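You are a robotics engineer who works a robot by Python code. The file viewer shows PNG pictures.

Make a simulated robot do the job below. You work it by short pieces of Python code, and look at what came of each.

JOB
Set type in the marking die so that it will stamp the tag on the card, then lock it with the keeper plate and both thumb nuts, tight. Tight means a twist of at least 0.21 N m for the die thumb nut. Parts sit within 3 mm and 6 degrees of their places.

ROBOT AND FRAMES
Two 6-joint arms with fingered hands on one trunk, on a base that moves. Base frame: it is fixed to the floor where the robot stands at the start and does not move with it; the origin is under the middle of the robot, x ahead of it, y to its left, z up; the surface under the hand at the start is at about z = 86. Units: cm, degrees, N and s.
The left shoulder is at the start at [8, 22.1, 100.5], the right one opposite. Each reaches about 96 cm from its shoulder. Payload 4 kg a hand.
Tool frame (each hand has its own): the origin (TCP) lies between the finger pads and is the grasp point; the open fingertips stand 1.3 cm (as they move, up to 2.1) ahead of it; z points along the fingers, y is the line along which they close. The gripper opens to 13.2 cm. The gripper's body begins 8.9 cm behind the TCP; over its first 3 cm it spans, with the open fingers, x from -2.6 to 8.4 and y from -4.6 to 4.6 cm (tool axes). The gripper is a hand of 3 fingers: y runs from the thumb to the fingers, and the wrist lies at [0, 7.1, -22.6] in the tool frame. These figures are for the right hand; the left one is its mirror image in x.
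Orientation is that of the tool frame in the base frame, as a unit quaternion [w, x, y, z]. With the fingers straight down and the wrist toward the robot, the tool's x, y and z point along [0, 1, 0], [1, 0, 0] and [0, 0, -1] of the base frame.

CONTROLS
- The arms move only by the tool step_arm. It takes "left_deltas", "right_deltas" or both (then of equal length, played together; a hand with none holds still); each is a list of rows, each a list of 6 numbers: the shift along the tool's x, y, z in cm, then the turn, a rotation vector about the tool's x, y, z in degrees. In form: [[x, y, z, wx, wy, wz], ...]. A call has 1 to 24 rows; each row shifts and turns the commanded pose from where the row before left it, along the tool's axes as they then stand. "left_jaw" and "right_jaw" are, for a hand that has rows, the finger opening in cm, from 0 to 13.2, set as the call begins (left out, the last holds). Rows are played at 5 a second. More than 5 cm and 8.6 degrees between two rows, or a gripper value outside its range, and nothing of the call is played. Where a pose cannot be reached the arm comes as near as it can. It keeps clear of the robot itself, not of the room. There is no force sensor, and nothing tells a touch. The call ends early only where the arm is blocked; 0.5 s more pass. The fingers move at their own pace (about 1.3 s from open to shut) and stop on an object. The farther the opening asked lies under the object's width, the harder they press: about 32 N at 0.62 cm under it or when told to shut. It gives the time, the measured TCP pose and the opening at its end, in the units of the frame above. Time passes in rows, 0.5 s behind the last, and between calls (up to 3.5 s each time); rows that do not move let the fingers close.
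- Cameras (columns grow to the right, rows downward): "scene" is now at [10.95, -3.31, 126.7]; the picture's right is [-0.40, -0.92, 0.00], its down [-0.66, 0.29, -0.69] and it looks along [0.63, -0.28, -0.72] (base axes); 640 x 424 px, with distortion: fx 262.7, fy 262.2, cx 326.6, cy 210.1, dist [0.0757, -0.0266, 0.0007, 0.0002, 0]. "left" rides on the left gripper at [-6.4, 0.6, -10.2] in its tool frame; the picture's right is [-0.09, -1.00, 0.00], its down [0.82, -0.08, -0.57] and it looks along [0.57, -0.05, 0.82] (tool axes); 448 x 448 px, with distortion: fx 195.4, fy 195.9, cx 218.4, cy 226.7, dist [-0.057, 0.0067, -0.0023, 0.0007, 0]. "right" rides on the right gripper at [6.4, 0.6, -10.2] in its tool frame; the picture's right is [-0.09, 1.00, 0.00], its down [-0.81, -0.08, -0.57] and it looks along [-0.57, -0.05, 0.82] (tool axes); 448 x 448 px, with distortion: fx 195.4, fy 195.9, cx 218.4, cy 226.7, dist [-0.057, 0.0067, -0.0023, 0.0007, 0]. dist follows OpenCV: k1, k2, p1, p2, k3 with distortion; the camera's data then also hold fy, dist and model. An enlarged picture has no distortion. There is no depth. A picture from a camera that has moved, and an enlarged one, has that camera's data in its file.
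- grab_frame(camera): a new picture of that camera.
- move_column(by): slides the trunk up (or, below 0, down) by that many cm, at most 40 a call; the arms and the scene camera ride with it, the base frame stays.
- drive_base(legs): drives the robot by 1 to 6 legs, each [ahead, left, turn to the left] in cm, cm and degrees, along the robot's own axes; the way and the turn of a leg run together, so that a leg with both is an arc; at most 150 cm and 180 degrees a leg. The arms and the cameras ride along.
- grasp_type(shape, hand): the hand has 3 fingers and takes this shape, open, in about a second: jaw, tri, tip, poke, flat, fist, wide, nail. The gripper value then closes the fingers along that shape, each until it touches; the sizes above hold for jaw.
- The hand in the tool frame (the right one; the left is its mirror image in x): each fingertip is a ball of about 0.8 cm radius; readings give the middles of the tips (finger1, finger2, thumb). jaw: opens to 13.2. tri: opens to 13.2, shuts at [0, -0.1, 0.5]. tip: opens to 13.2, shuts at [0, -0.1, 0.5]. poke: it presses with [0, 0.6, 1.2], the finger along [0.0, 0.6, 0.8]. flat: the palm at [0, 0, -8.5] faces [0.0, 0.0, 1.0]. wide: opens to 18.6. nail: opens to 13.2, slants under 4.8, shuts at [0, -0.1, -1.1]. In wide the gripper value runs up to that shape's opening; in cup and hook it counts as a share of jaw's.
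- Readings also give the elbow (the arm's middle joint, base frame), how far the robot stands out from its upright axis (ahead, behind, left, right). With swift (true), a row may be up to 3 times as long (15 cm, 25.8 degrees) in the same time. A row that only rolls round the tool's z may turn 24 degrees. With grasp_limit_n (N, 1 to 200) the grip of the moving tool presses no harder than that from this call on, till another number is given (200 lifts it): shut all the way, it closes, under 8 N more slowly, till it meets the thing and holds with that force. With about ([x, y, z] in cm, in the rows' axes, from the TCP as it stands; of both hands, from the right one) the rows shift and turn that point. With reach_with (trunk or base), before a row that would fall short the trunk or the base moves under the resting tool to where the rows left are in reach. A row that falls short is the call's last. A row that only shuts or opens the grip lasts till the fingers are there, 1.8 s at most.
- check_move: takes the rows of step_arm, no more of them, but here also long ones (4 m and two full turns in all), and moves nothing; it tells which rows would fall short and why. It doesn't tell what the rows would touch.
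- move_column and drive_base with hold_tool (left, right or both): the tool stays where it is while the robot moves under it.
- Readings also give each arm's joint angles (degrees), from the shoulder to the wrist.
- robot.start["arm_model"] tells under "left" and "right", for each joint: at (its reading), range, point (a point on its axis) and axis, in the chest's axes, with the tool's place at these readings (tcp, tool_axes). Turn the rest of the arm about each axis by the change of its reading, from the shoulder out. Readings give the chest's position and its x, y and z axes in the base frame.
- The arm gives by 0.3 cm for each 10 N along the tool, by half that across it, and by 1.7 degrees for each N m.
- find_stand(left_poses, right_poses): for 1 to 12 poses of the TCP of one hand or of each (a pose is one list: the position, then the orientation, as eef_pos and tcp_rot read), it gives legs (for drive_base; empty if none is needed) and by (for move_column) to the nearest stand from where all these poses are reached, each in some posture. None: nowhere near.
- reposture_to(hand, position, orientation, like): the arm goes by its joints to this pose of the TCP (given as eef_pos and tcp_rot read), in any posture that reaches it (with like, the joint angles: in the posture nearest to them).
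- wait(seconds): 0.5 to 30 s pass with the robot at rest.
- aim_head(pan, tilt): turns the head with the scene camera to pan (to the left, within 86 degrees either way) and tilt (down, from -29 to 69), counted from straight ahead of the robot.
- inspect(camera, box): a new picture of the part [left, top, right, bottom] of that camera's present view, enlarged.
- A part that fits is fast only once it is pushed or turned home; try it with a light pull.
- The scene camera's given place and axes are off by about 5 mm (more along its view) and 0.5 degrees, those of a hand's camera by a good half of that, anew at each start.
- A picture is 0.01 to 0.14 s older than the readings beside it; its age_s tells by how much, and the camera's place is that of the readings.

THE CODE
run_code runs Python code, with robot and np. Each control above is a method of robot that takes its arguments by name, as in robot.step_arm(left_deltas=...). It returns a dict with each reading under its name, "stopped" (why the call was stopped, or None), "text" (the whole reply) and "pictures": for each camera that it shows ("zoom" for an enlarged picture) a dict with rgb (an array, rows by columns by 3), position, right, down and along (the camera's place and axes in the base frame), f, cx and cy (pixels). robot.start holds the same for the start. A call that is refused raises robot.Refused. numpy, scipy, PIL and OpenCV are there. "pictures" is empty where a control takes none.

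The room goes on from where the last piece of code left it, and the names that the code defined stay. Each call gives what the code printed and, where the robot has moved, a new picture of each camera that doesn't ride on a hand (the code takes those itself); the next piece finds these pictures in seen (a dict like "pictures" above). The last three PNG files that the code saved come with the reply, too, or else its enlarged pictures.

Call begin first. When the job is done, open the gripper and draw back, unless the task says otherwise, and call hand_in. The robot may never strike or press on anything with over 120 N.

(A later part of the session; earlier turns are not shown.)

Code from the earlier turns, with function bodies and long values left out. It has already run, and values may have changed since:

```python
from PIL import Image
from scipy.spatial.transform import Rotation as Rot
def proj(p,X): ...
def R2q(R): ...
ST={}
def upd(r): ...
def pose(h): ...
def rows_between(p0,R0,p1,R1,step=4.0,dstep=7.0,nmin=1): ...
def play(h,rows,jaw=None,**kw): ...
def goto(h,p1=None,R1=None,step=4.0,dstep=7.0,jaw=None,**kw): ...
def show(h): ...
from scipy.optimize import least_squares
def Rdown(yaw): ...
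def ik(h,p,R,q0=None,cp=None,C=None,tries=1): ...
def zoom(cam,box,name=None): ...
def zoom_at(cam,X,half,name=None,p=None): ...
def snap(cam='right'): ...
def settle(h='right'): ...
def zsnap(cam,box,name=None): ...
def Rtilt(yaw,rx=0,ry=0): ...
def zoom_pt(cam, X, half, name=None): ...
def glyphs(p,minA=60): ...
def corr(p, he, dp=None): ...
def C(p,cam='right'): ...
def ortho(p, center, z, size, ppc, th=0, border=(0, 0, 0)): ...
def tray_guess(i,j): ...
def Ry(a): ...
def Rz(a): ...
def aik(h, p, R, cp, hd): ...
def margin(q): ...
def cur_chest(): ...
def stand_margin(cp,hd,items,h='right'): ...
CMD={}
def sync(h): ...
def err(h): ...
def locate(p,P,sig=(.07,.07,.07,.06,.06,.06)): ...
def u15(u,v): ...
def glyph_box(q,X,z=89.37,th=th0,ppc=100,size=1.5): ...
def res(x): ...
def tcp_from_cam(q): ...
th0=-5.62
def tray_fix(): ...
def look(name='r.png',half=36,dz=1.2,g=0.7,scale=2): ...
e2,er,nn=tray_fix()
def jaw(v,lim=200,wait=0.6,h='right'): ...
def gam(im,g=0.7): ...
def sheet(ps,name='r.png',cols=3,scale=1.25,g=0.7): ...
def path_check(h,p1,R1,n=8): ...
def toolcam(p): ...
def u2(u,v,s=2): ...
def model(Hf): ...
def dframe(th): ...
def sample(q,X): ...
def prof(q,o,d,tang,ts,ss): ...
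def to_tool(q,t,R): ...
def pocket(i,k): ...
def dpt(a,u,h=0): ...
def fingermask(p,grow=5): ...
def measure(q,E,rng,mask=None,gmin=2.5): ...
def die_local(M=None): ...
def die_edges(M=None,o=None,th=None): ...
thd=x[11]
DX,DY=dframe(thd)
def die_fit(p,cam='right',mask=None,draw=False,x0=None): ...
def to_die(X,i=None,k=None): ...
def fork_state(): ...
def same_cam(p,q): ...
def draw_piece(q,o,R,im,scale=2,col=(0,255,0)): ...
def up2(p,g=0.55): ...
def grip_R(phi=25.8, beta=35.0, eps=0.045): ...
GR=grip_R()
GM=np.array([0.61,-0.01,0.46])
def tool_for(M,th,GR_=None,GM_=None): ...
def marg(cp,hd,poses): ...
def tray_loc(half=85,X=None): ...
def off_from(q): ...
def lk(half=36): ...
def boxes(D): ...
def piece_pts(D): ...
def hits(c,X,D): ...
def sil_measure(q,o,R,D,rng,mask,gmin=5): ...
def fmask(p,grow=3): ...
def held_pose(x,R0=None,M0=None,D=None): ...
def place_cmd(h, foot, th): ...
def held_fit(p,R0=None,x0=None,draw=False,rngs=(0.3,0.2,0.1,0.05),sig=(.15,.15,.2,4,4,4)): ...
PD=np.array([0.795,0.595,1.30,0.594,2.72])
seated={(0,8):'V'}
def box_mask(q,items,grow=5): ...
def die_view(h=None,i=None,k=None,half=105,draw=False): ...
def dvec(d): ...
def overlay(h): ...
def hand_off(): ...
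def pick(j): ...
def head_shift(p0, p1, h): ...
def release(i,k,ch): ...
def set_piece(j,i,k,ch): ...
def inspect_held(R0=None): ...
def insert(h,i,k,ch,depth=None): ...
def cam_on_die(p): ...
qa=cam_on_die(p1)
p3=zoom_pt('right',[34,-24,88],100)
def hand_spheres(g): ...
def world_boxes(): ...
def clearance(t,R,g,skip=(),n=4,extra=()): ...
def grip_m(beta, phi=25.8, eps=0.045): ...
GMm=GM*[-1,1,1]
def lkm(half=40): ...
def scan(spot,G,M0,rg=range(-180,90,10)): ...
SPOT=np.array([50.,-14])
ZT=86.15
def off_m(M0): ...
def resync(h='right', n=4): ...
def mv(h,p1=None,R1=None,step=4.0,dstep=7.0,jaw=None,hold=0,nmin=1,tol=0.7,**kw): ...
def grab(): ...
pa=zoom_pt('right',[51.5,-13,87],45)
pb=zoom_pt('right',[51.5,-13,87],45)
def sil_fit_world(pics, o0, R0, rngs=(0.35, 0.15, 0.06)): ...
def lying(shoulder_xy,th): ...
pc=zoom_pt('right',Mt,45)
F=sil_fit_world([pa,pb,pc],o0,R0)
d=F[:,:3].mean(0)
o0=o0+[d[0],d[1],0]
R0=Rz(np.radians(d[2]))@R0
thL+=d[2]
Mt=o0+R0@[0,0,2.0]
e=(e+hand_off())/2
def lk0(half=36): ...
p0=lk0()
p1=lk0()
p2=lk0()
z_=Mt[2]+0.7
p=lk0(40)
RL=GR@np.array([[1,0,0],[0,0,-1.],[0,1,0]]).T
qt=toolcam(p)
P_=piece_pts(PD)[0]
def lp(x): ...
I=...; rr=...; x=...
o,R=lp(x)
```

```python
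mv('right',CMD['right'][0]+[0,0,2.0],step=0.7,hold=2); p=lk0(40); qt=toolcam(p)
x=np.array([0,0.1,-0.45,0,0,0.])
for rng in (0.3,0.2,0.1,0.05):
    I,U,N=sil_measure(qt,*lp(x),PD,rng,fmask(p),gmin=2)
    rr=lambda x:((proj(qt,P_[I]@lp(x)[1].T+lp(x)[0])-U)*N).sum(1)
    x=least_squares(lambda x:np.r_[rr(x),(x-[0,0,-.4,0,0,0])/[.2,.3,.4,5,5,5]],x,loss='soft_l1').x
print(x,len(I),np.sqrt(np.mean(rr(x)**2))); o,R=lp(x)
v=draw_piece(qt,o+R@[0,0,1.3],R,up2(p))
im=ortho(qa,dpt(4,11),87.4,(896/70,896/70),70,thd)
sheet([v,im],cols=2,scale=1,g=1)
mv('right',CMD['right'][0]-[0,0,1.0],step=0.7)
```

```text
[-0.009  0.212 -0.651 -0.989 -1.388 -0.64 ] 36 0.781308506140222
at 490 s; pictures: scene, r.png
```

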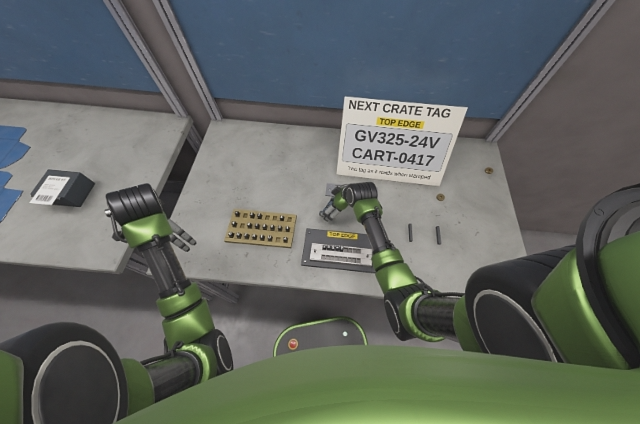

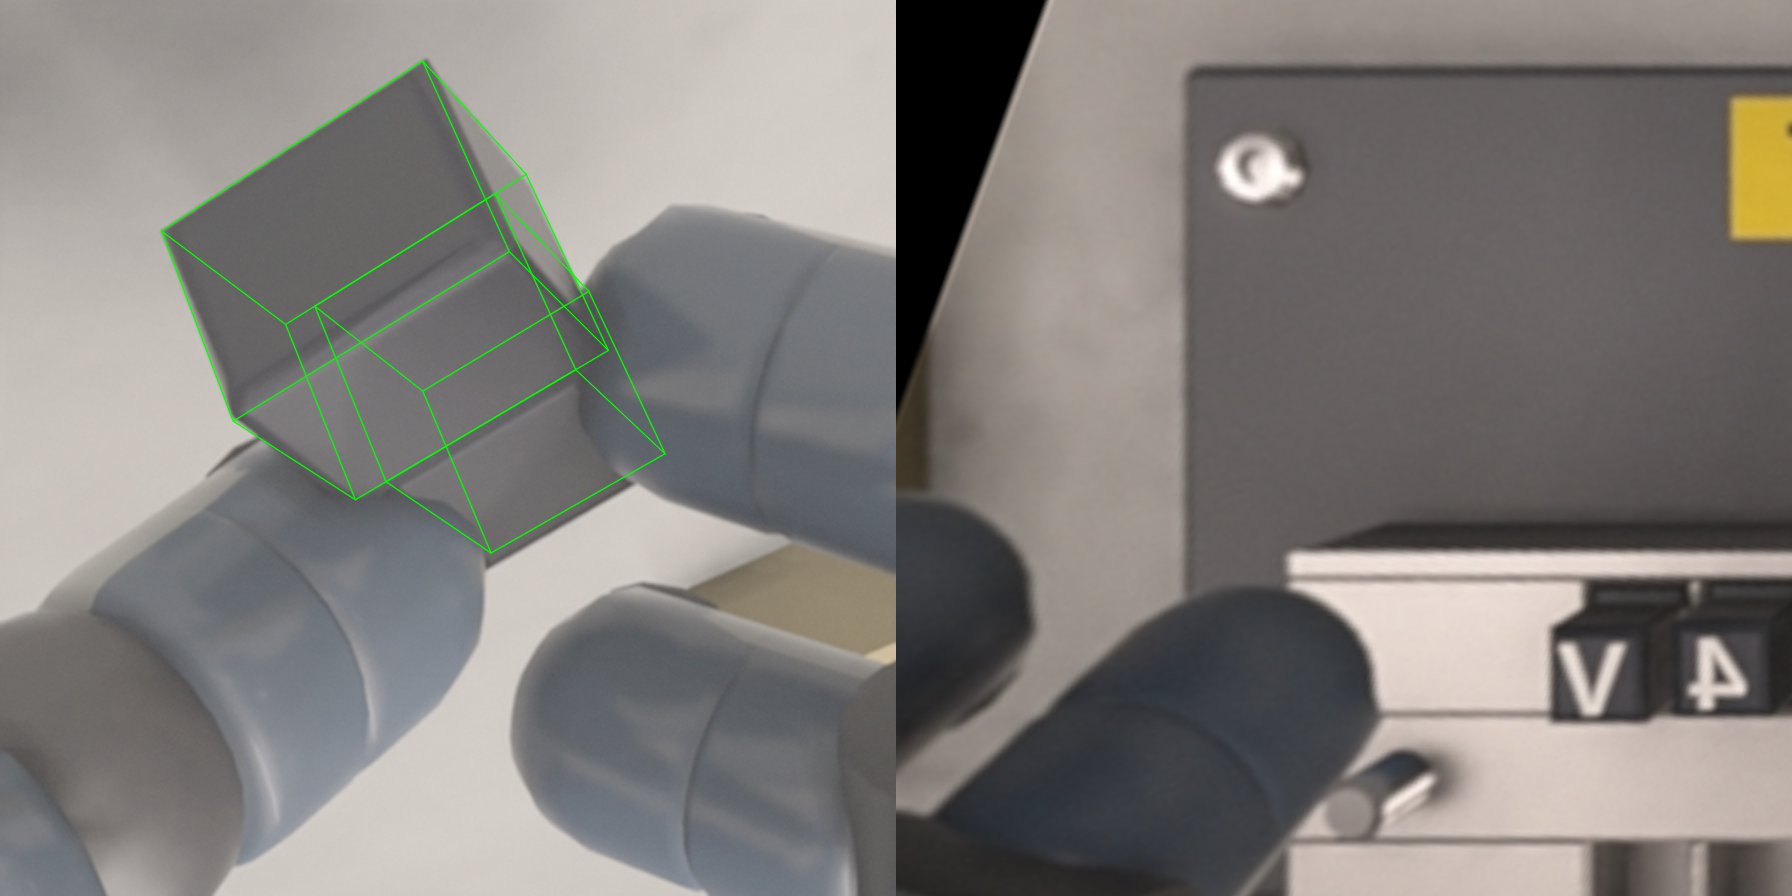

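```python
hL=dict(o=o,R=R)
def lying_cmd(h,foot,th):
    Rw=lying([0,0],th)[1]; Rt=Rw@h['R'].T; return np.array(foot)-Rt@h['o'],Rt
foot=dpt(5.3,13.24-1.55); foot[2]=87.4+0.6
t,Rt=lying_cmd(hL,foot,thd); print(aik('right',t,Rt,*cur_chest())[0].round(0),clearance(t,Rt,1.3,n=6))
Mo=foot+DY*2.25+[0,0,0.02]; t2,R2=tool_for(Mo,thd,grip_m(50),GMm); print(aik('right',t2,R2,*cur_chest())[0].round(0),clearance(t2,R2,1.6,n=6))
mv('right',CMD['right'][0]+[0,0,2.0],step=1)
mv('right',*lying_cmd(hL,foot+[0,0,2.0],thd),step=2); mv('right',*lying_cmd(hL,foot+[0,0,0.7],thd),step=0.7,hold=2)
p=zoom_pt('right',dpt(2,9),110); q=cam_on_die(p); t,R_=tcp_from_cam(q); d=t+R_@hL['o']-foot; print(q['n'],q['x'],d,hand_off())
mv('right',CMD['right'][0]-d+[0,0,0.05],step=0.25,hold=2)
p=zoom_pt('right',dpt(2,9),110); q=cam_on_die(p); t,R_=tcp_from_cam(q); d=t+R_@hL['o']-foot; print(q['n'],q['x'],d,hand_off())
p2=lk0(45); sheet([p,p2],cols=2,scale=1.9,g=0.6)
```

```text
[ -23.   -8.    0.   96.  -12.  -53. -100.] [('thumb0', 'diebase', 0.41), ('f10', 'diebase', 0.72), ('thumb1', 'diebase', 1.26), ('cam', 'set(0, 6)', 1.48), ('thumb0', 'table', 1.52), ('cam', 'set(0, 5)', 1.53)]
[ -46.   33.    0.   33.  -44.  -79. -145.] [('thumb0', 'diebase', 0.43), ('thumb2', 'tray15', 0.46), ('f20', 'diebase', 0.51), ('thumb1', 'tray', 0.52), ('thumb2', 'tray', 0.54), ('thumb0', 'table', 0.85)]
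(41, 46) [ 0.071 -0.018  0.154  0.007 -0.003  0.007] [-0.095  0.048  0.598] [-0.09   0.023 -0.122]
(41, 46) [ 0.055 -0.031  0.019  0.001 -0.007  0.019] [ 0.045 -0.119  0.155] [-0.124  0.072  0.006]
at 495 s; pictures: scene, r.png
```

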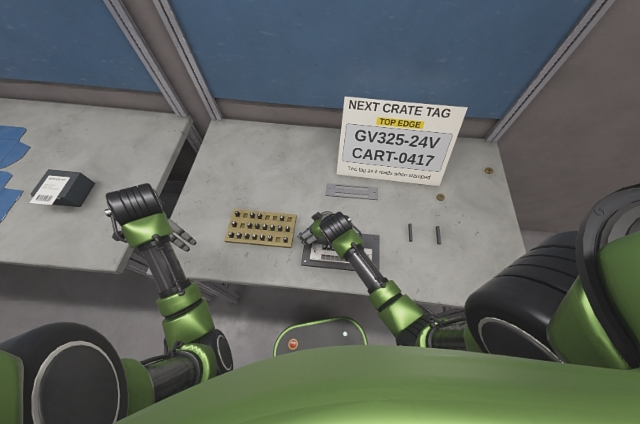

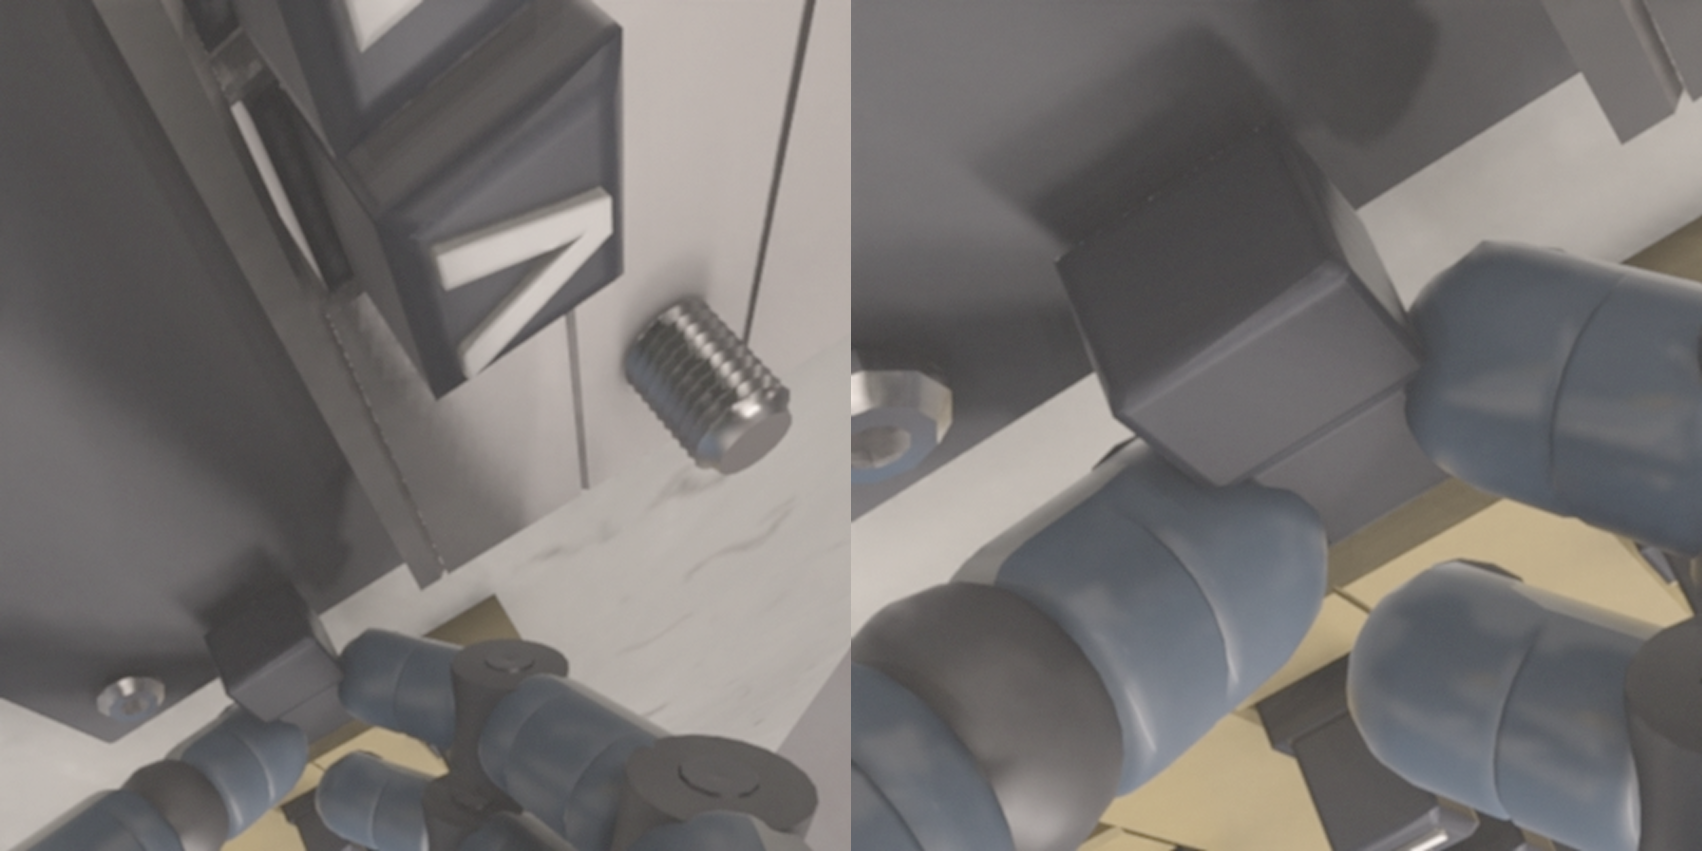

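```python
mv('right',CMD['right'][0]+DY*0.1-[0,0,0.17],step=0.1,hold=2); print(jaw(1.7))
mv('right',CMD['right'][0]+[0,0,5],step=1)
mv('right',[36,-12,97],Rdown(150),jaw=5,hold=3)
p=zoom_pt('right',dpt(2,9),100); q=cam_on_die(p); print(q['n'],q['x']); p2=same_cam(zoom_pt('right',dpt(5.3,13,-1.5),36),q)
sheet([ortho(p2,dpt(5.3,13.24),z_,(5,5),140,thd) for z_ in (88.6,87.4)],cols=2,scale=1,g=0.6)
```

```text
(1.67, [[1.23, 1.57, 0.52], [-1.22, 1.65, 0.49], [-0.04, -1.72, 0.5]])
(131, 131) [ 0.028 -0.047 -0.009 -0.006 -0.006  0.011]
at 502 s; pictures: scene, r.png
```

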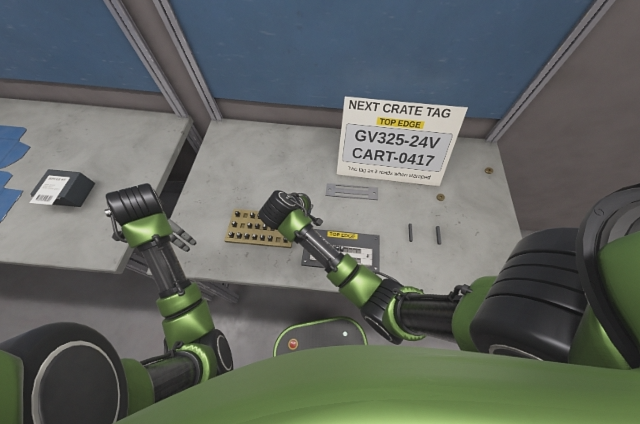

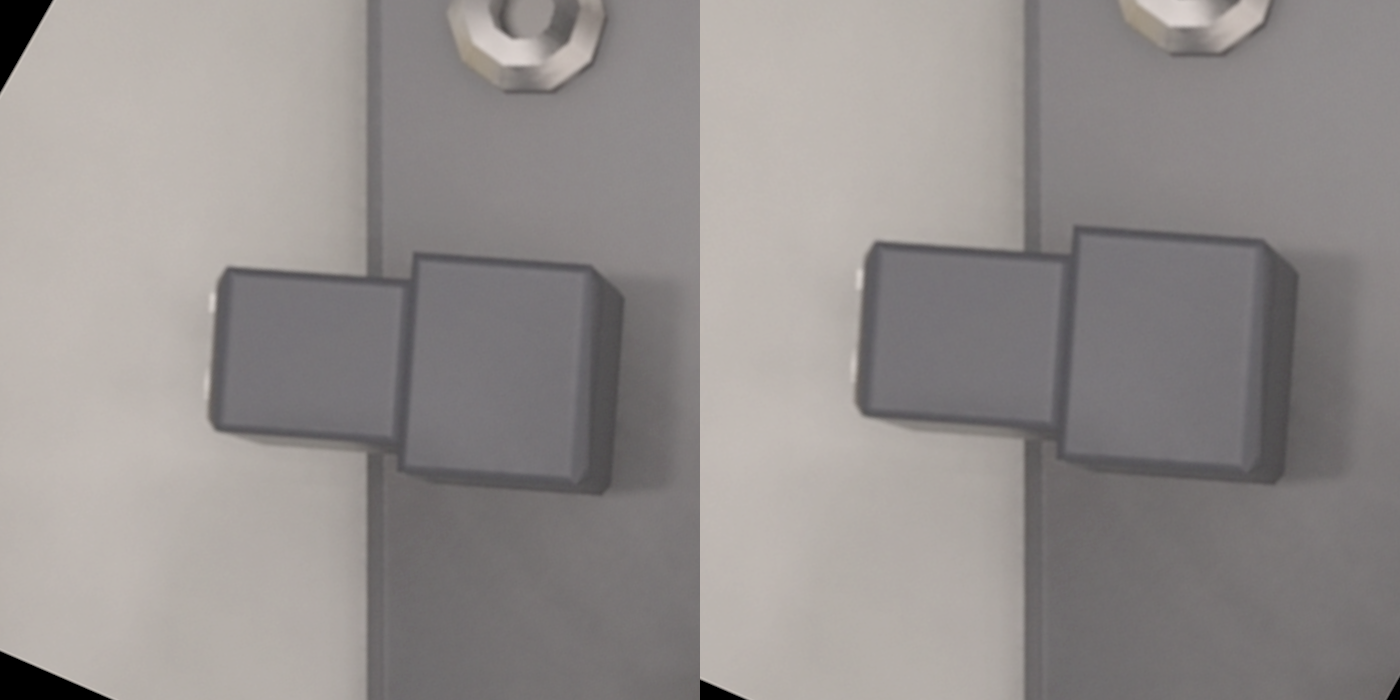

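```python
thL=thd-4.0; aL,uL=dframe(thL); Gl=grip_m(47)
sh_c=dpt(5.3-(361-349.5)/140,12.84); ML=sh_c+uL*0.85; ML[2]=87.4+1.02
t,R=tool_for(ML+[0,0,5],thL,Gl,GMm); print(path_check('right',t,R,4).round(0))
t2,R2=tool_for(ML+uL*0.4-[0,0,0.42],thL,Gl,GMm); print(aik('right',t2,R2,*cur_chest())[0].round(0),clearance(t2,R2,1.4,n=5))
mv('right',t,R,jaw=1.7,dstep=5)
mv('right',*tool_for(ML+[0,0,1.4],thL,Gl,GMm),step=1.2,hold=3); show('right')
def cam_off_m():
    p=zoom_pt('right',dpt(1.5,6),110); q=cam_on_die(p); t,R=tcp_from_cam(q); return (t+R@GMm)-(CMD['right'][0]+CMD['right'][1]@GMm),q['n']
e,nn=cam_off_m(); print(nn,e,off_m(GMm))
mv('right',*tool_for(ML-e,thL,Gl,GMm),step=0.4,hold=2); print(cam_off_m()); p0=lkm()
jaw(1.1,wait=0); jaw(0.6,lim=4,wait=0.3); p1=lkm()
mv('right',CMD['right'][0]+uL*0.4,step=0.1,hold=2); jaw(1.35); p2=lkm()
mv('right',CMD['right'][0]-[0,0,0.42],step=0.14,hold=2); e2,nn=cam_off_m(); print(e2,'pinch',to_die(CMD['right'][0]+CMD['right'][1]@GMm+e2)); p3=lkm()
sheet([p0,p1,p2,p3],cols=4,scale=1,g=0.6)
```

```text
[[ -39.    7.    0.   95.  -39.  -92. -107.]
 [ -39.   12.    0.   88.  -39.  -93. -120.]
 [ -41.   16.    0.   79.  -39.  -93. -132.]
 [ -42.   21.    0.   68.  -40.  -92. -143.]
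 [ -44.   25.    0.   57.  -41.  -90. -153.]]
[ -45.   32.    0.   37.  -42.  -80. -143.] [('thumb0', 'diebase', 0.45), ('f20', 'diebase', 0.72), ('thumb1', 'tray', 0.76), ('thumb2', 'tray', 0.76), ('thumb0', 'table', 0.87)]
right [ 35.36 -12.71  90.42] q [ -44.7   28.     0.    46.2  -41.6  -84.6 -147.5] gap 1.68 elbow [13.85, -23.78, 121.29]
(353, 359) [ 0.014 -0.08  -0.141] [-0.091 -0.058 -0.11 ]
(array([-0.014, -0.119, -0.128]), (331, 366))
Traceback (most recent call last):
  File "code81", line 12, in <module>
    jaw(1.1,wait=0); jaw(0.6,lim=4,wait=0.3); p1=lkm()
                     ~~~^^^^^^^^^^^^^^^^^^^^
  File "code29", line 4, in jaw
    if wait: upd(robot.wait(seconds=wait))
                 ~~~~~~~~~~^^^^^^^^^^^^^^
Refused: 0.3 is not a number from 0.5 to 30
at 509 s; pictures: scene, 675_zoom.png, 677_zoom.png, 678_zoom.png
```

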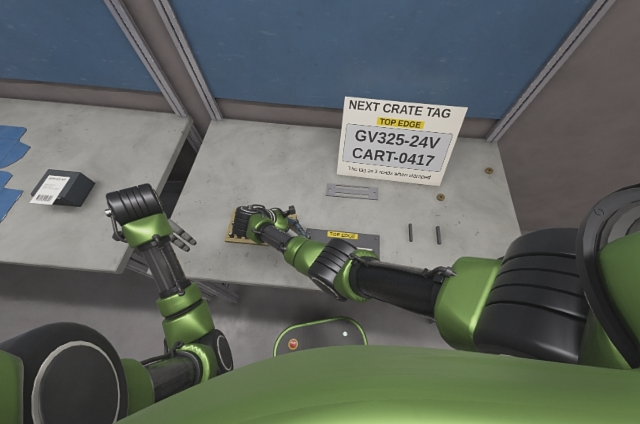

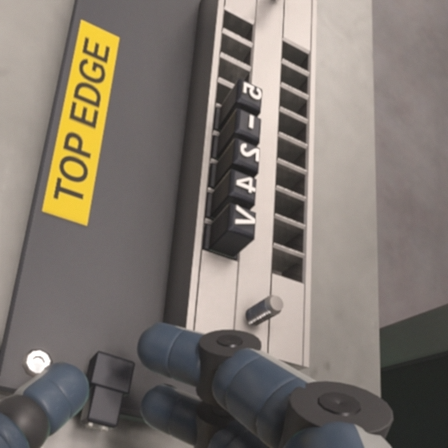

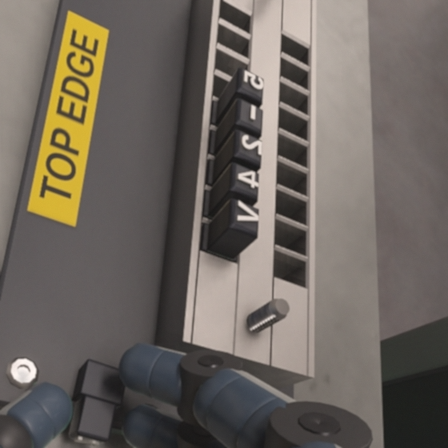

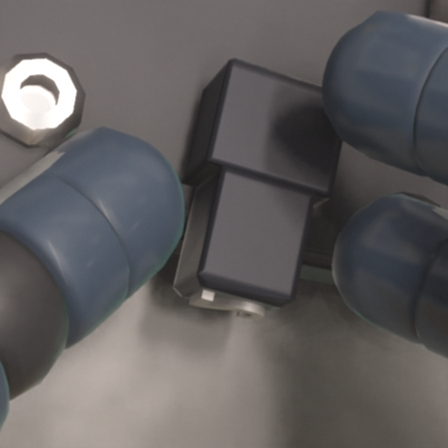

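```python
p1=lkm()
mv('right',CMD['right'][0]+uL*0.4,step=0.1,hold=2); jaw(1.35); p2=lkm()
mv('right',CMD['right'][0]-[0,0,0.42],step=0.14,hold=2); e2,nn=cam_off_m(); print(e2,'pinch',to_die(CMD['right'][0]+CMD['right'][1]@GMm+e2)); p3=lkm()
sheet([p0,p1,p2,p3],cols=4,scale=1,g=0.6)
```

```text
[-0.045  0.012 -0.053] pinch [ 5.237 14.173 -1.512]
at 513 s; pictures: scene, r.png
```

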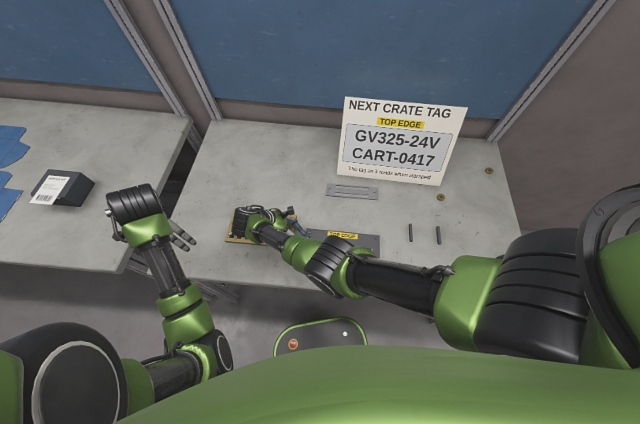

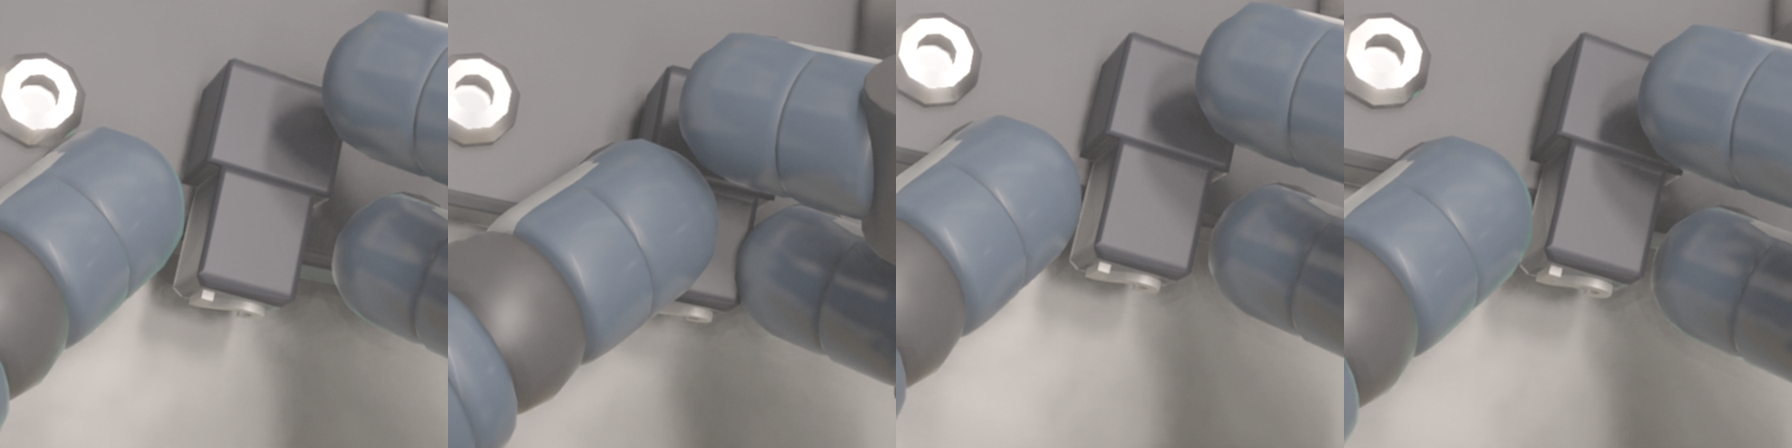

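```python
def top_view(z=88.6,c_=None):
    p=zoom_pt('right',dpt(1.5,6),110); q=cam_on_die(p); p2=same_cam(lkm(),q); t,R=tcp_from_cam(q)
    return ortho(p2,dpt(5.3,13.24) if c_ is None else c_,z,(4.48,4.48),100,thd),to_die(t+R@GMm)
v0,m=top_view(); print(m)
mv('right',CMD['right'][0]+dvec(np.array([m[0],13.93,-2.2+0.8])-m),step=0.15,hold=3); v1,m=top_view(); print(m)
jaw(0.6,lim=5,wait=0.5); v2,m=top_view(); print(m,ST['right_fingertips'])
mv('right',CMD['right'][0]+uL*0.32,step=0.1,hold=3); jaw(1.4); v3,m=top_view(); print(m)
sheet([v0,v1,v2,v3],cols=4,scale=1,g=0.6)
```

```text
[ 5.237 14.173 -1.512]
[ 5.271 14.029 -1.42 ]
[ 5.226 13.743 -1.49 ] [[1.16, 1.01, 0.38], [-1.14, 1.27, 0.48], [-0.04, -1.13, 0.33]]
[ 5.223 14.068 -1.554]
at 519 s; pictures: scene, r.png
```

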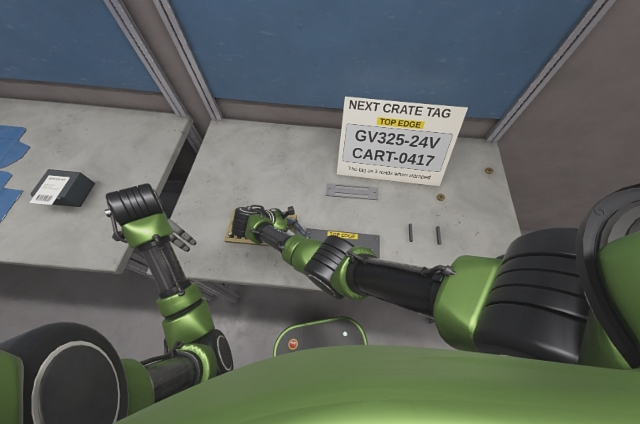

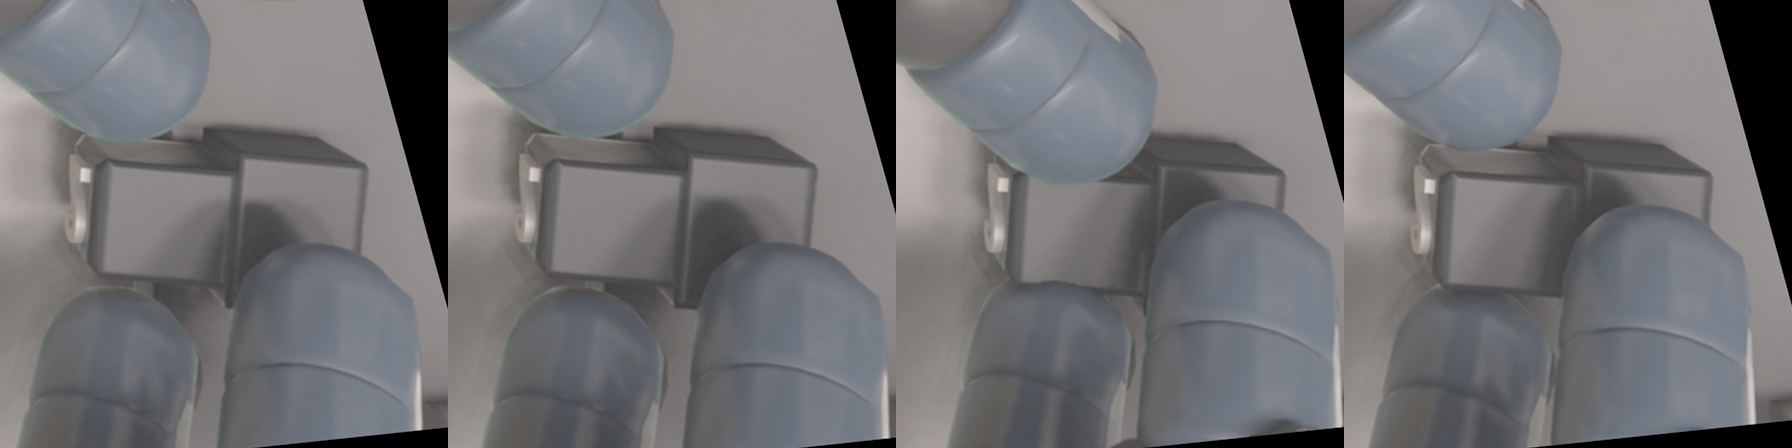

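```python
mv('right',CMD['right'][0]-[0,0,0.1]-uL*0.05,hold=2); jaw(0.5,lim=7,wait=0.5); v0,m=top_view(); print(m,ST['right_fingertips'])
ps=[lkm()]
mv('right',CMD['right'][0]+[0,0,1.2],step=0.4); mv('right',CMD['right'][0]+[0,0,1.6],step=0.8,hold=1); ps.append(lkm())
W_=[(thL-5,40,np.array([40,-16,90.8])),(thL-15,28,np.array([45,-16,90.4])),(thL-25,12,np.array([48,-15,90.0])),(thL-35,-5,np.r_[SPOT,89.8]),(thL-48,-20,np.r_[SPOT,89.6]),(th0-70,-35,np.r_[SPOT,89.4])]
for th_,b_,M_ in W_:
    t,R=tool_for(M_,th_,grip_m(b_),GMm); print(round(th_),round(b_),aik('right',t,R,*cur_chest())[0].round(0),clearance(t,R,0.6,n=2))
for th_,b_,M_ in W_: mv('right',*tool_for(M_,th_,grip_m(b_),GMm),step=1.5,dstep=5)
mv('right',hold=1); ps.append(lkm()); print(ST['right_fingertips'],off_m(GMm))
sheet([v0]+ps,cols=4,scale=1,g=0.6)
```

```text
[ 5.229 14.037 -1.592] [[1.19, 0.6, 0.26], [-1.2, 1.18, 0.48], [-0.02, -0.98, 0.27]]
-15 40 [ -36.   24.    0.   57.  -39.  -82. -151.] [('f20', 'diebase', 2.56), ('thumb0', 'diebase', 3.29)]
-25 28 [ -29.   26.    0.   56.  -34.  -76. -144.] [('thumb0', 'table', 3.39), ('f20', 'table', 3.42)]
-35 12 [ -25.   22.    0.   64.  -30.  -69. -134.] [('thumb0', 'table', 2.97), ('f20', 'table', 3.04)]
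-45 -5 [ -23.   16.    0.   72.  -31.  -61. -118.] [('f10', 'table', 2.64), ('thumb0', 'table', 2.76)]
-58 -20 [-25.   9.   0.  78. -43. -56. -92.] [('f10', 'table', 1.91), ('thumb0', 'table', 2.54)]
-76 -35 [-31.   7.   0.  74. -62. -64. -56.] [('f10', 'table', 1.24), ('f11', 'table', 1.86)]
[[1.22, 0.57, 0.23], [-1.22, 1.17, 0.47], [-0.02, -1.03, 0.31]] [ 0.076 -0.041  0.006]
at 533 s; pictures: scene, r.png
```

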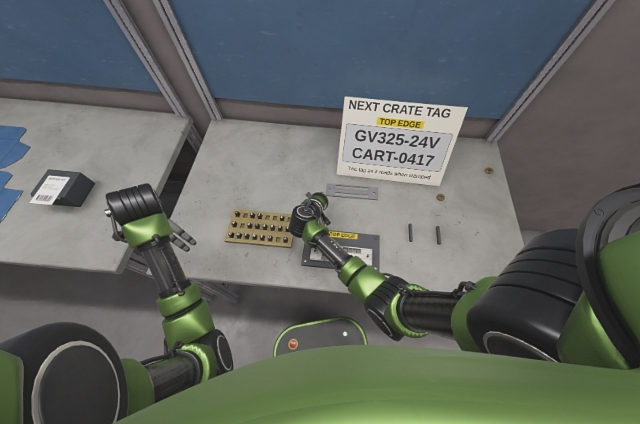

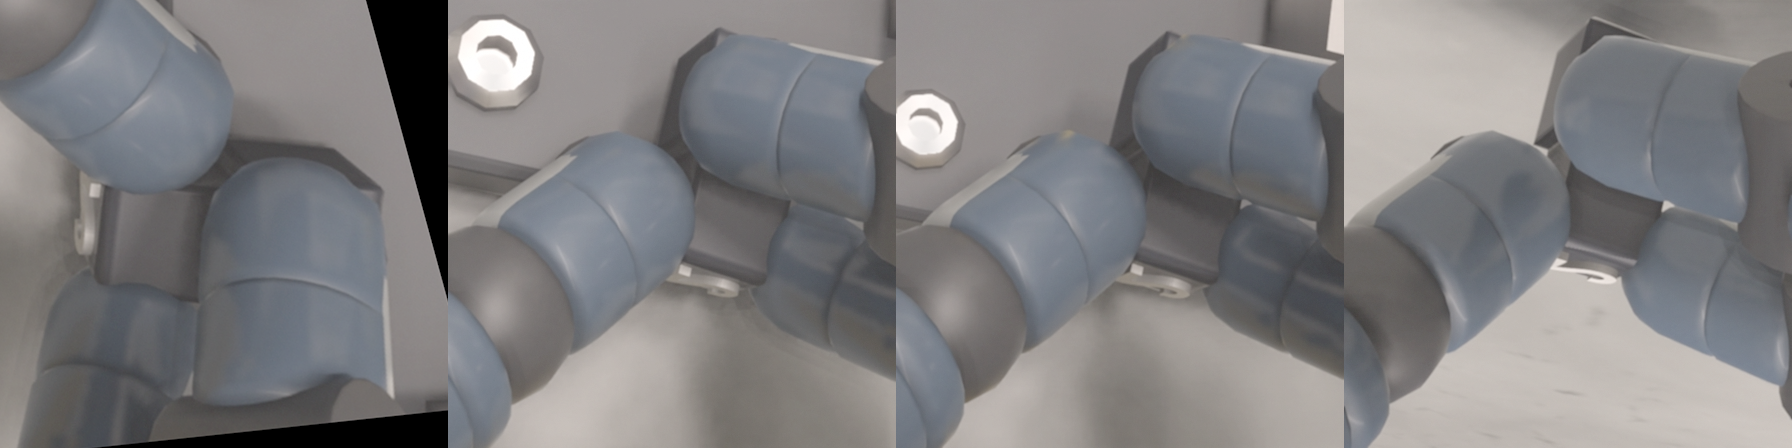

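```python
Gs=grip_m(-35); ps=[]
mv('right',*tool_for(np.r_[SPOT,ZT+2.55],th0-70,Gs,GMm),step=0.35,hold=1); e=off_m(GMm); print(e); ps.append(lkm())
mv('right',*tool_for(np.r_[SPOT,ZT+2.25],th0-70,Gs,GMm),step=0.1,hold=2); print(off_m(GMm)); ps.append(lkm())
print(jaw(1.1,lim=7)); ps.append(lkm()); print(jaw(2.0)); 
mv('right',CMD['right'][0]+[0,0,3.5],step=0.7,hold=1); ps.append(zoom_pt('right',np.r_[SPOT,ZT+1.4],45))
sheet(ps,cols=4,scale=1,g=0.6)
```

```text
[-0.124 -0.051 -0.032]
[-0.004 -0.031  0.088]
(1.06, [[1.24, 0.65, 0.23], [-1.26, 1.32, 0.5], [0.01, -1.28, 0.23]])
(1.95, [[1.12, 1.82, 0.47], [-1.23, 1.85, 0.52], [0.0, -1.95, 0.37]])
at 540 s; pictures: scene, r.png
```

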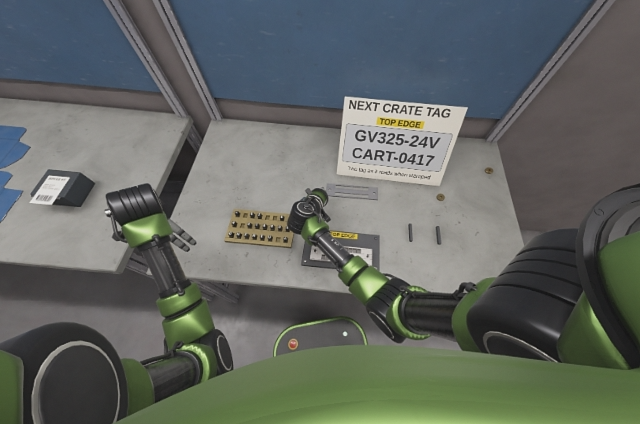

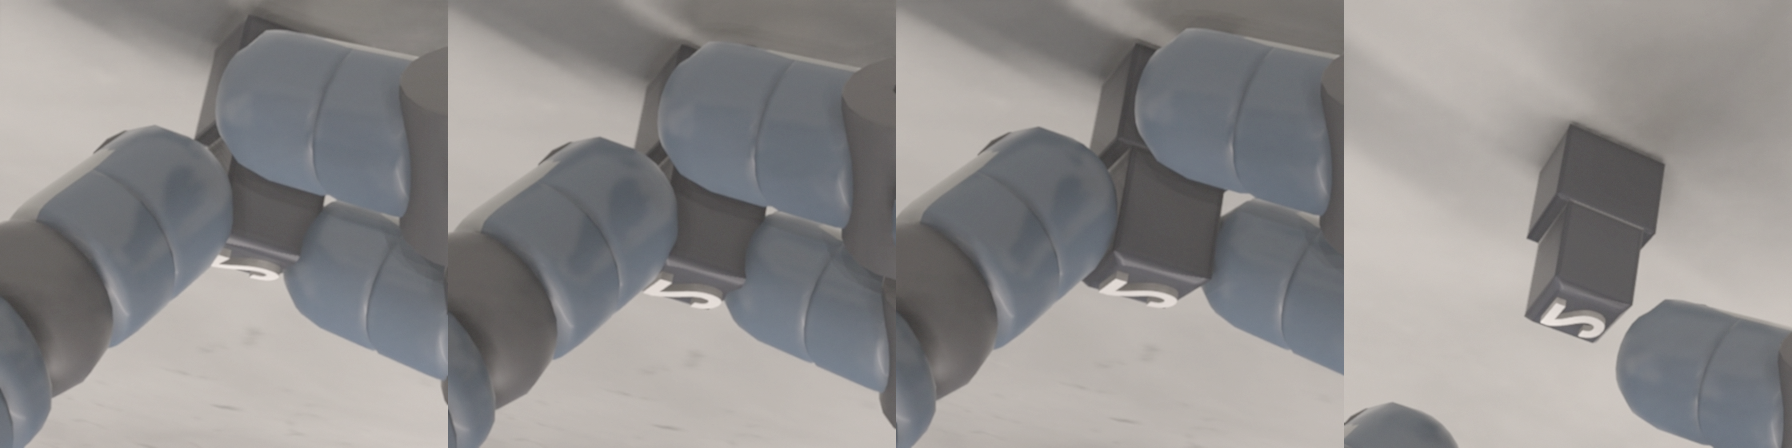

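```python
DEEP=0.68
def table_locate(xy,phi,half=45):
    p=zoom_pt('right',np.r_[xy,ZT+1.4],half); q=C(p); x=np.zeros(4); mask=fmask(p); P=piece_pts(PD)[0]
    ps_=lambda x:(np.r_[xy[0]+x[0],xy[1]+x[1],ZT+x[3]],Rz(np.radians(phi+x[2])))
    for rng in (0.45,0.25,0.12,0.06):
        I,U,N=sil_measure(q,*ps_(x),PD,rng,mask,gmin=2.5)
        def rr(x): o,R=ps_(x); return ((proj(q,P[I]@R.T+o)-U)*N).sum(1)
        x=least_squares(lambda x:np.r_[rr(x),x/[1,1,20,0.1]],x,loss='soft_l1').x
    o,R=ps_(x); t,Rt=tcp_from_cam(q); t0,R0=CMD['right']
    e=(t+Rt@GM)-(t0+R0@GM)
    return o,phi+x[2],e,(len(I),round(float(np.sqrt(np.mean(rr(x)**2))),2)),draw_piece(q,o+[0,0,1.3],R,up2(p))
def table_pick(xy,phi,delta):
    th=phi-delta; Mt=np.r_[xy,ZT+PD[4]-DEEP]
    mv('right',*tool_for(Mt+[0,0,3.6],th),jaw=2.0,grasp_limit_n=200,hold=2)
    o,phi,e,nn,v=table_locate(xy,phi); print('locate',o,round(phi,1),e,nn)
    th=phi-delta; Mt=o+[0,0,PD[4]-DEEP]
    mv('right',*tool_for(Mt+[0,0,1.7]-e,th),step=1,hold=2)
    o,phi,e,nn,v=table_locate(o[:2],phi); print('locate',o,round(phi,1),e,nn)
    if nn[0]<20 or nn[1]>1.2: sheet([v],cols=1,scale=1,g=1); raise RuntimeError('locate')
    th=phi-delta; Mt=o+[0,0,PD[4]-DEEP]
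    mv('right',*tool_for(Mt-e,th),step=0.5,hold=2); pa=lk()
    grab(); pb=lk()
    mv('right',CMD['right'][0]+[0,0,0.6],step=0.3); mv('right',CMD['right'][0]+[0,0,2.6],step=1,hold=2)
    return [v,up2(pa),up2(pb)]
def fit_here(delta):
    R0=GR@Rz(np.radians(delta%180)); p=lk(); h=held_fit(p,R0=R0,draw=True); h['pic']=p
    print('held',h['x'],h['n'],round(h['rms'],2))
    h['ok']=h['n'][0]>=26 and h['rms']<0.7 and np.abs(h['x'][:3]).max()<0.5 and np.abs(h['x'][3:]).max()<10
    h['R']=h['R']@Rz(np.radians(delta-delta%180))
    return h
def table_place(h,xy,phi):
    assert h['ok']
    foot=np.r_[xy,ZT]
    mv('right',*place_cmd(h,foot+[0,0,2.0],phi),dstep=6,step=2); mv('right',*place_cmd(h,foot+[0,0,0.4],phi),step=0.5,hold=2); e=hand_off()
    p1=lk(); sh=head_shift(h['pic'],p1,h); print('shift',sh,e)
    if np.abs(sh).max()>10: sheet([p1],cols=1); raise RuntimeError('moved in the grip')
    mv('right',*place_cmd(h,foot-[0,0,0.03+e[2]],phi),step=0.12,hold=2); print(hand_off())
    jaw(2.0); mv('right',CMD['right'][0]+[0,0,3.4],step=0.8,hold=2)
    o,phi,e,nn,v=table_locate(xy,phi); print('stands',o,round(phi,1),nn)
    return o[:2],phi,[v]
mv('right',CMD['right'][0]+[0,0,2])
mv('right',*tool_for(np.r_[SPOT,94],th0-40))
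mv('right',*tool_for(np.r_[SPOT,94],th0+20))
vs=table_pick(SPOT,th0+110,90); h=fit_here(90); vs.append(h['viz']); sheet(vs,cols=4,scale=0.5,g=1)
```

```text
locate [ 50.189 -14.034  86.011] 102.5 [-0.021 -0.226 -0.237] (48, 0.64)
locate [ 50.227 -14.019  86.084] 102.0 [ 0.018 -0.017 -0.124] (47, 0.5)
held [ 0.166  0.131  0.267 -2.744  0.234  1.02 ] (35, 36) 0.35
at 553 s; pictures: scene, r.png
```

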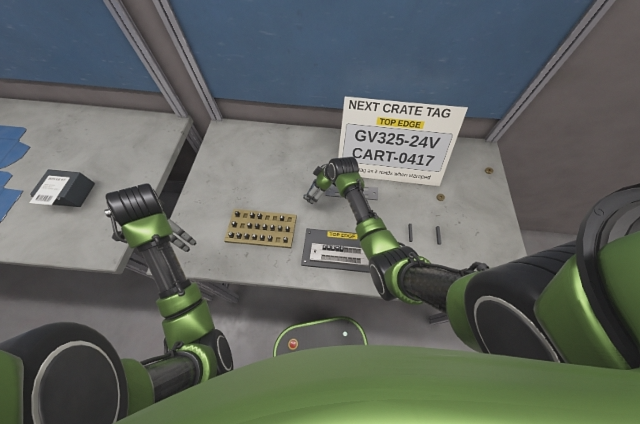

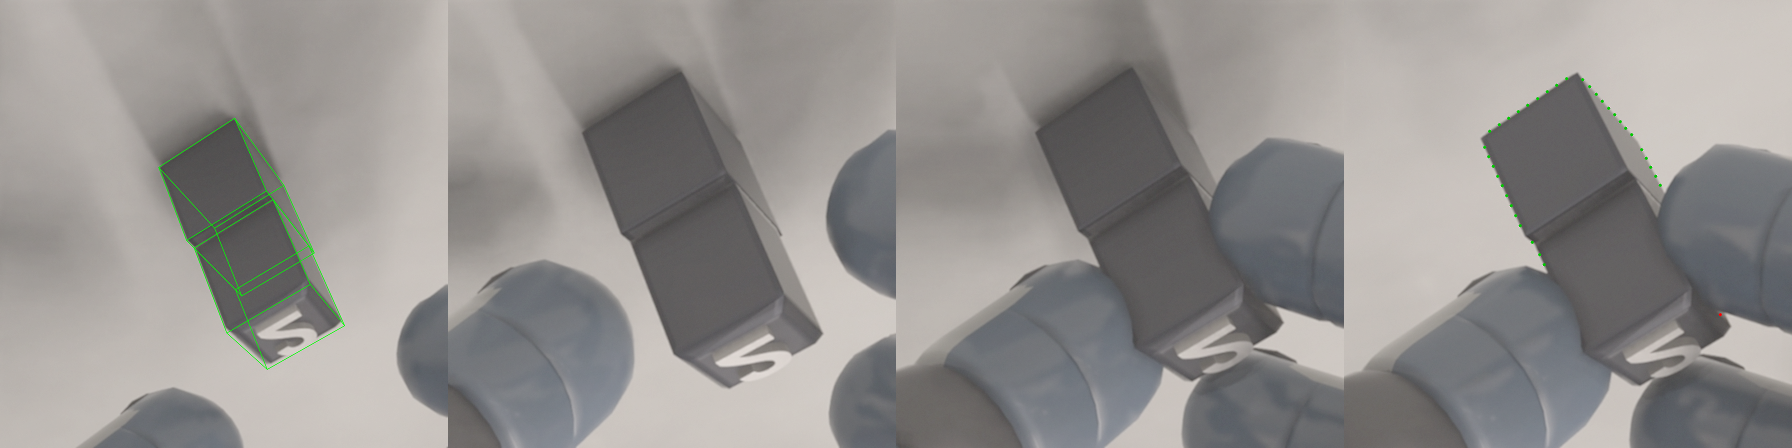

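```python
ZT=86.1; DEEP=0.62
mv('right',*place_cmd(h,np.r_[SPOT,ZT+2.5],th0+65),dstep=6)
xy,phi,vs=table_place(h,SPOT,th0+20)
mv('right',CMD['right'][0]+[0,0,1]); mv('right',*tool_for(np.r_[SPOT,93],th0-25))
vs+=table_pick(xy,phi,0); h=fit_here(0); vs.append(h['viz']); sheet(vs,cols=3,scale=0.6,g=1)
```

```text
shift [-4 -1] [ 0.137 -0.006 -0.197]
[-0.133 -0.165 -0.204]
stands [ 49.915 -14.036  85.955] 15.8 (44, 0.75)
locate [ 50.082 -13.965  86.056] 16.0 [ 0.063  0.031 -0.222] (46, 0.7)
locate [ 50.02  -13.913  86.075] 15.8 [-0.114  0.071 -0.175] (53, 0.98)
held [-0.083  0.112  0.166 -0.029 -1.211  1.965] (39, 39) 0.16
at 575 s; pictures: scene, r.png
```

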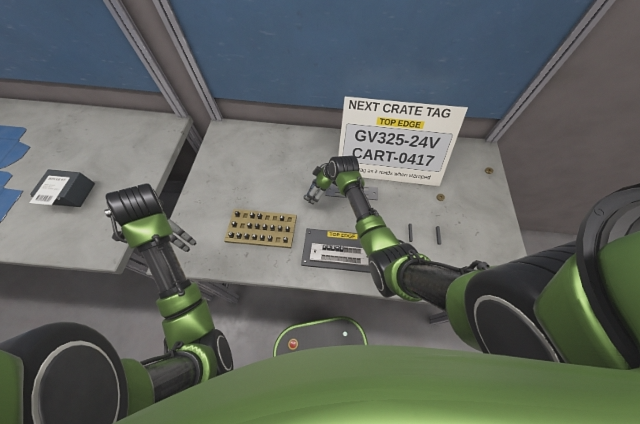

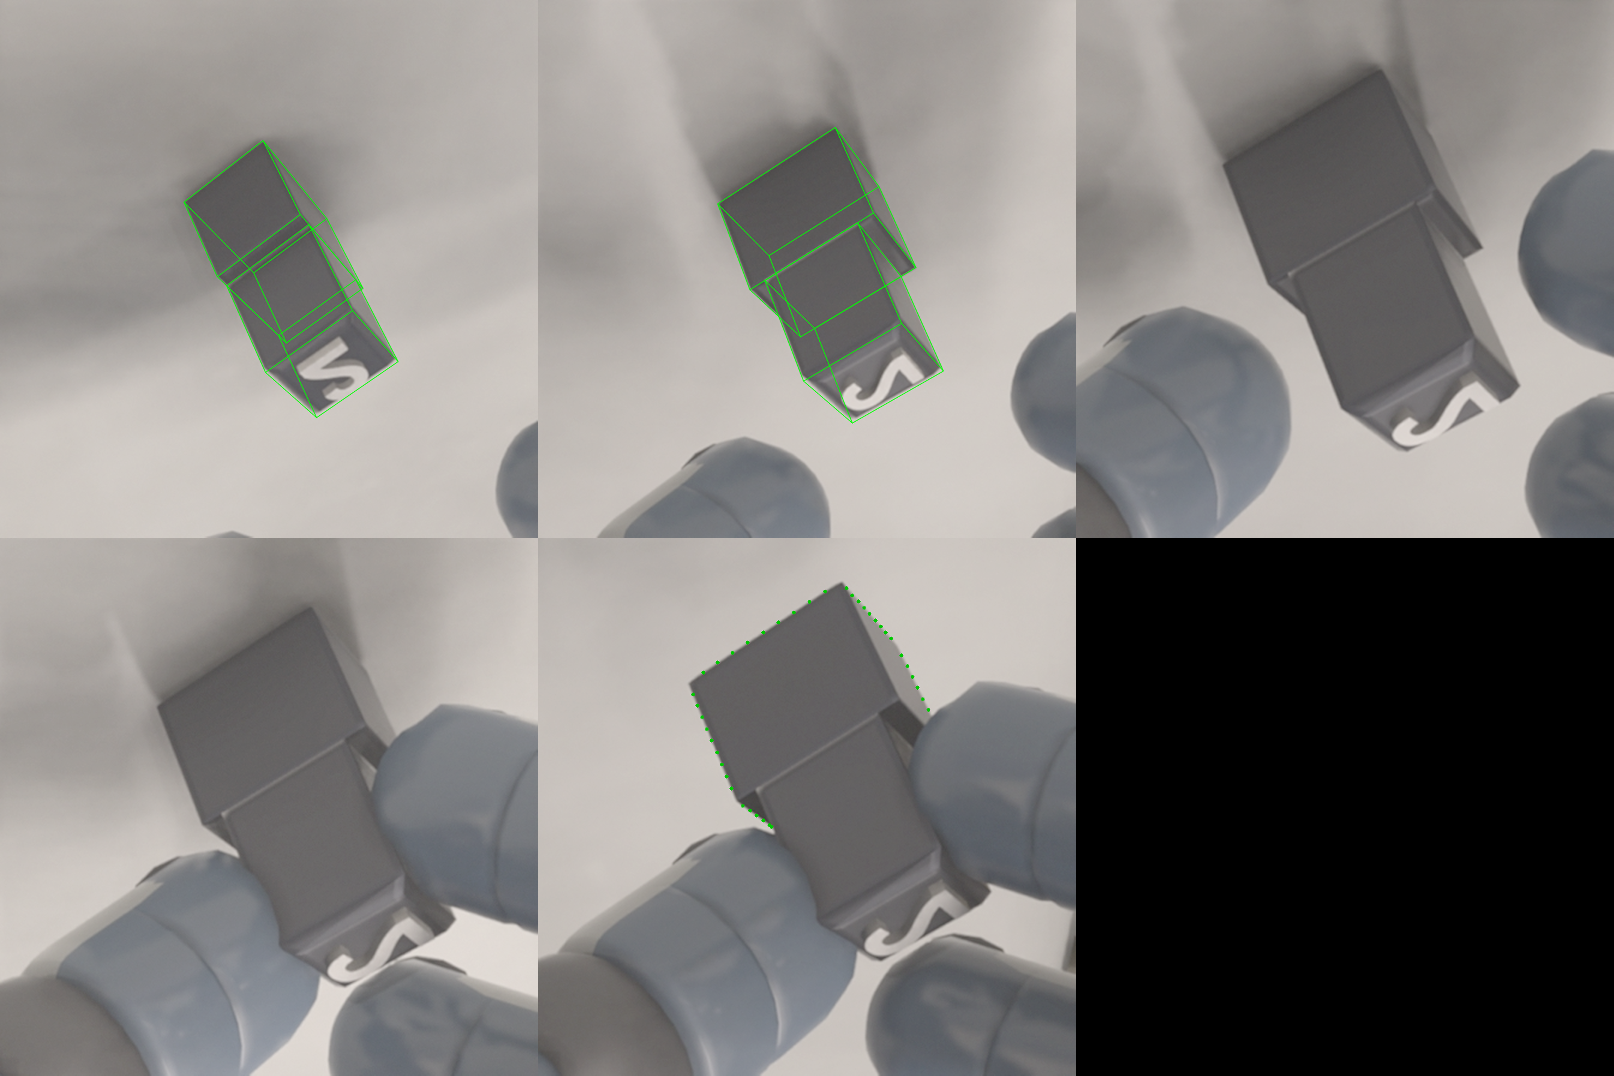

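```python
def release(i,k,ch):
    g,ft=jaw(1.4,lim=7,wait=0.5)
    if min(ft[0][1],ft[1][1],-ft[2][1])<1.3: print('  still close',ft); g,ft=jaw(1.75,lim=7,wait=0.5)
    mv('right',CMD['right'][0]+[0,0,2.6],step=0.6,hold=2); seated[(i,k)]=ch
    q=die_view(); p2=same_cam(zoom_pt('right',pocket(i,k)+[0,0,0.7],36),q); v=up2(p2)
    draw_piece(p2,pocket(i,k)-[0,0,0.05],Rz(np.radians(thd)),v)
    return [v]
def finish(i,k,ch,vs,depth=None):
    try:
        mv('right',CMD['right'][0]+[0,0,max(0.3,94.5-(CMD['right'][0]+CMD['right'][1]@GM)[2])],step=1.2)
        h=inspect_held(); vs.append(h['viz']); globals()['H']=h
        v,ok=insert(h,i,k,ch,depth or (0.85 if i==0 else 0.7)); vs+=v
        if ok: vs+=release(i,k,ch)
        else: print('NOT RELEASED')
    finally:
        if vs: sheet(vs[-6:],cols=3,scale=0.6,g=1)
    return ok
def set_piece(j,i,k,ch,depth=None): return finish(i,k,ch,pick(j),depth)
finish(0,3,'2',[])
```

```text
held [-0.091  0.086  0.178  0.436 -1.276  2.057] (39, 39) 0.14 [ 1.28  0.69 -0.97]
held [-0.094  0.083  0.18   0.366 -1.382  1.965] (39, 39) 0.13 [ 1.28  0.69 -0.97]
  shift since view [-1 -1]
  above [-0.038 -0.012  0.082] (171, 218)
  in [-0.046 -0.034 -0.245] [ 0.008  0.04  -0.835] head shift px [0 0]
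  still close [[1.16, 1.45, 0.48], [-1.17, 1.16, 0.37], [0.01, -1.4, 0.3]]
at 591 s; pictures: scene, r.png
```

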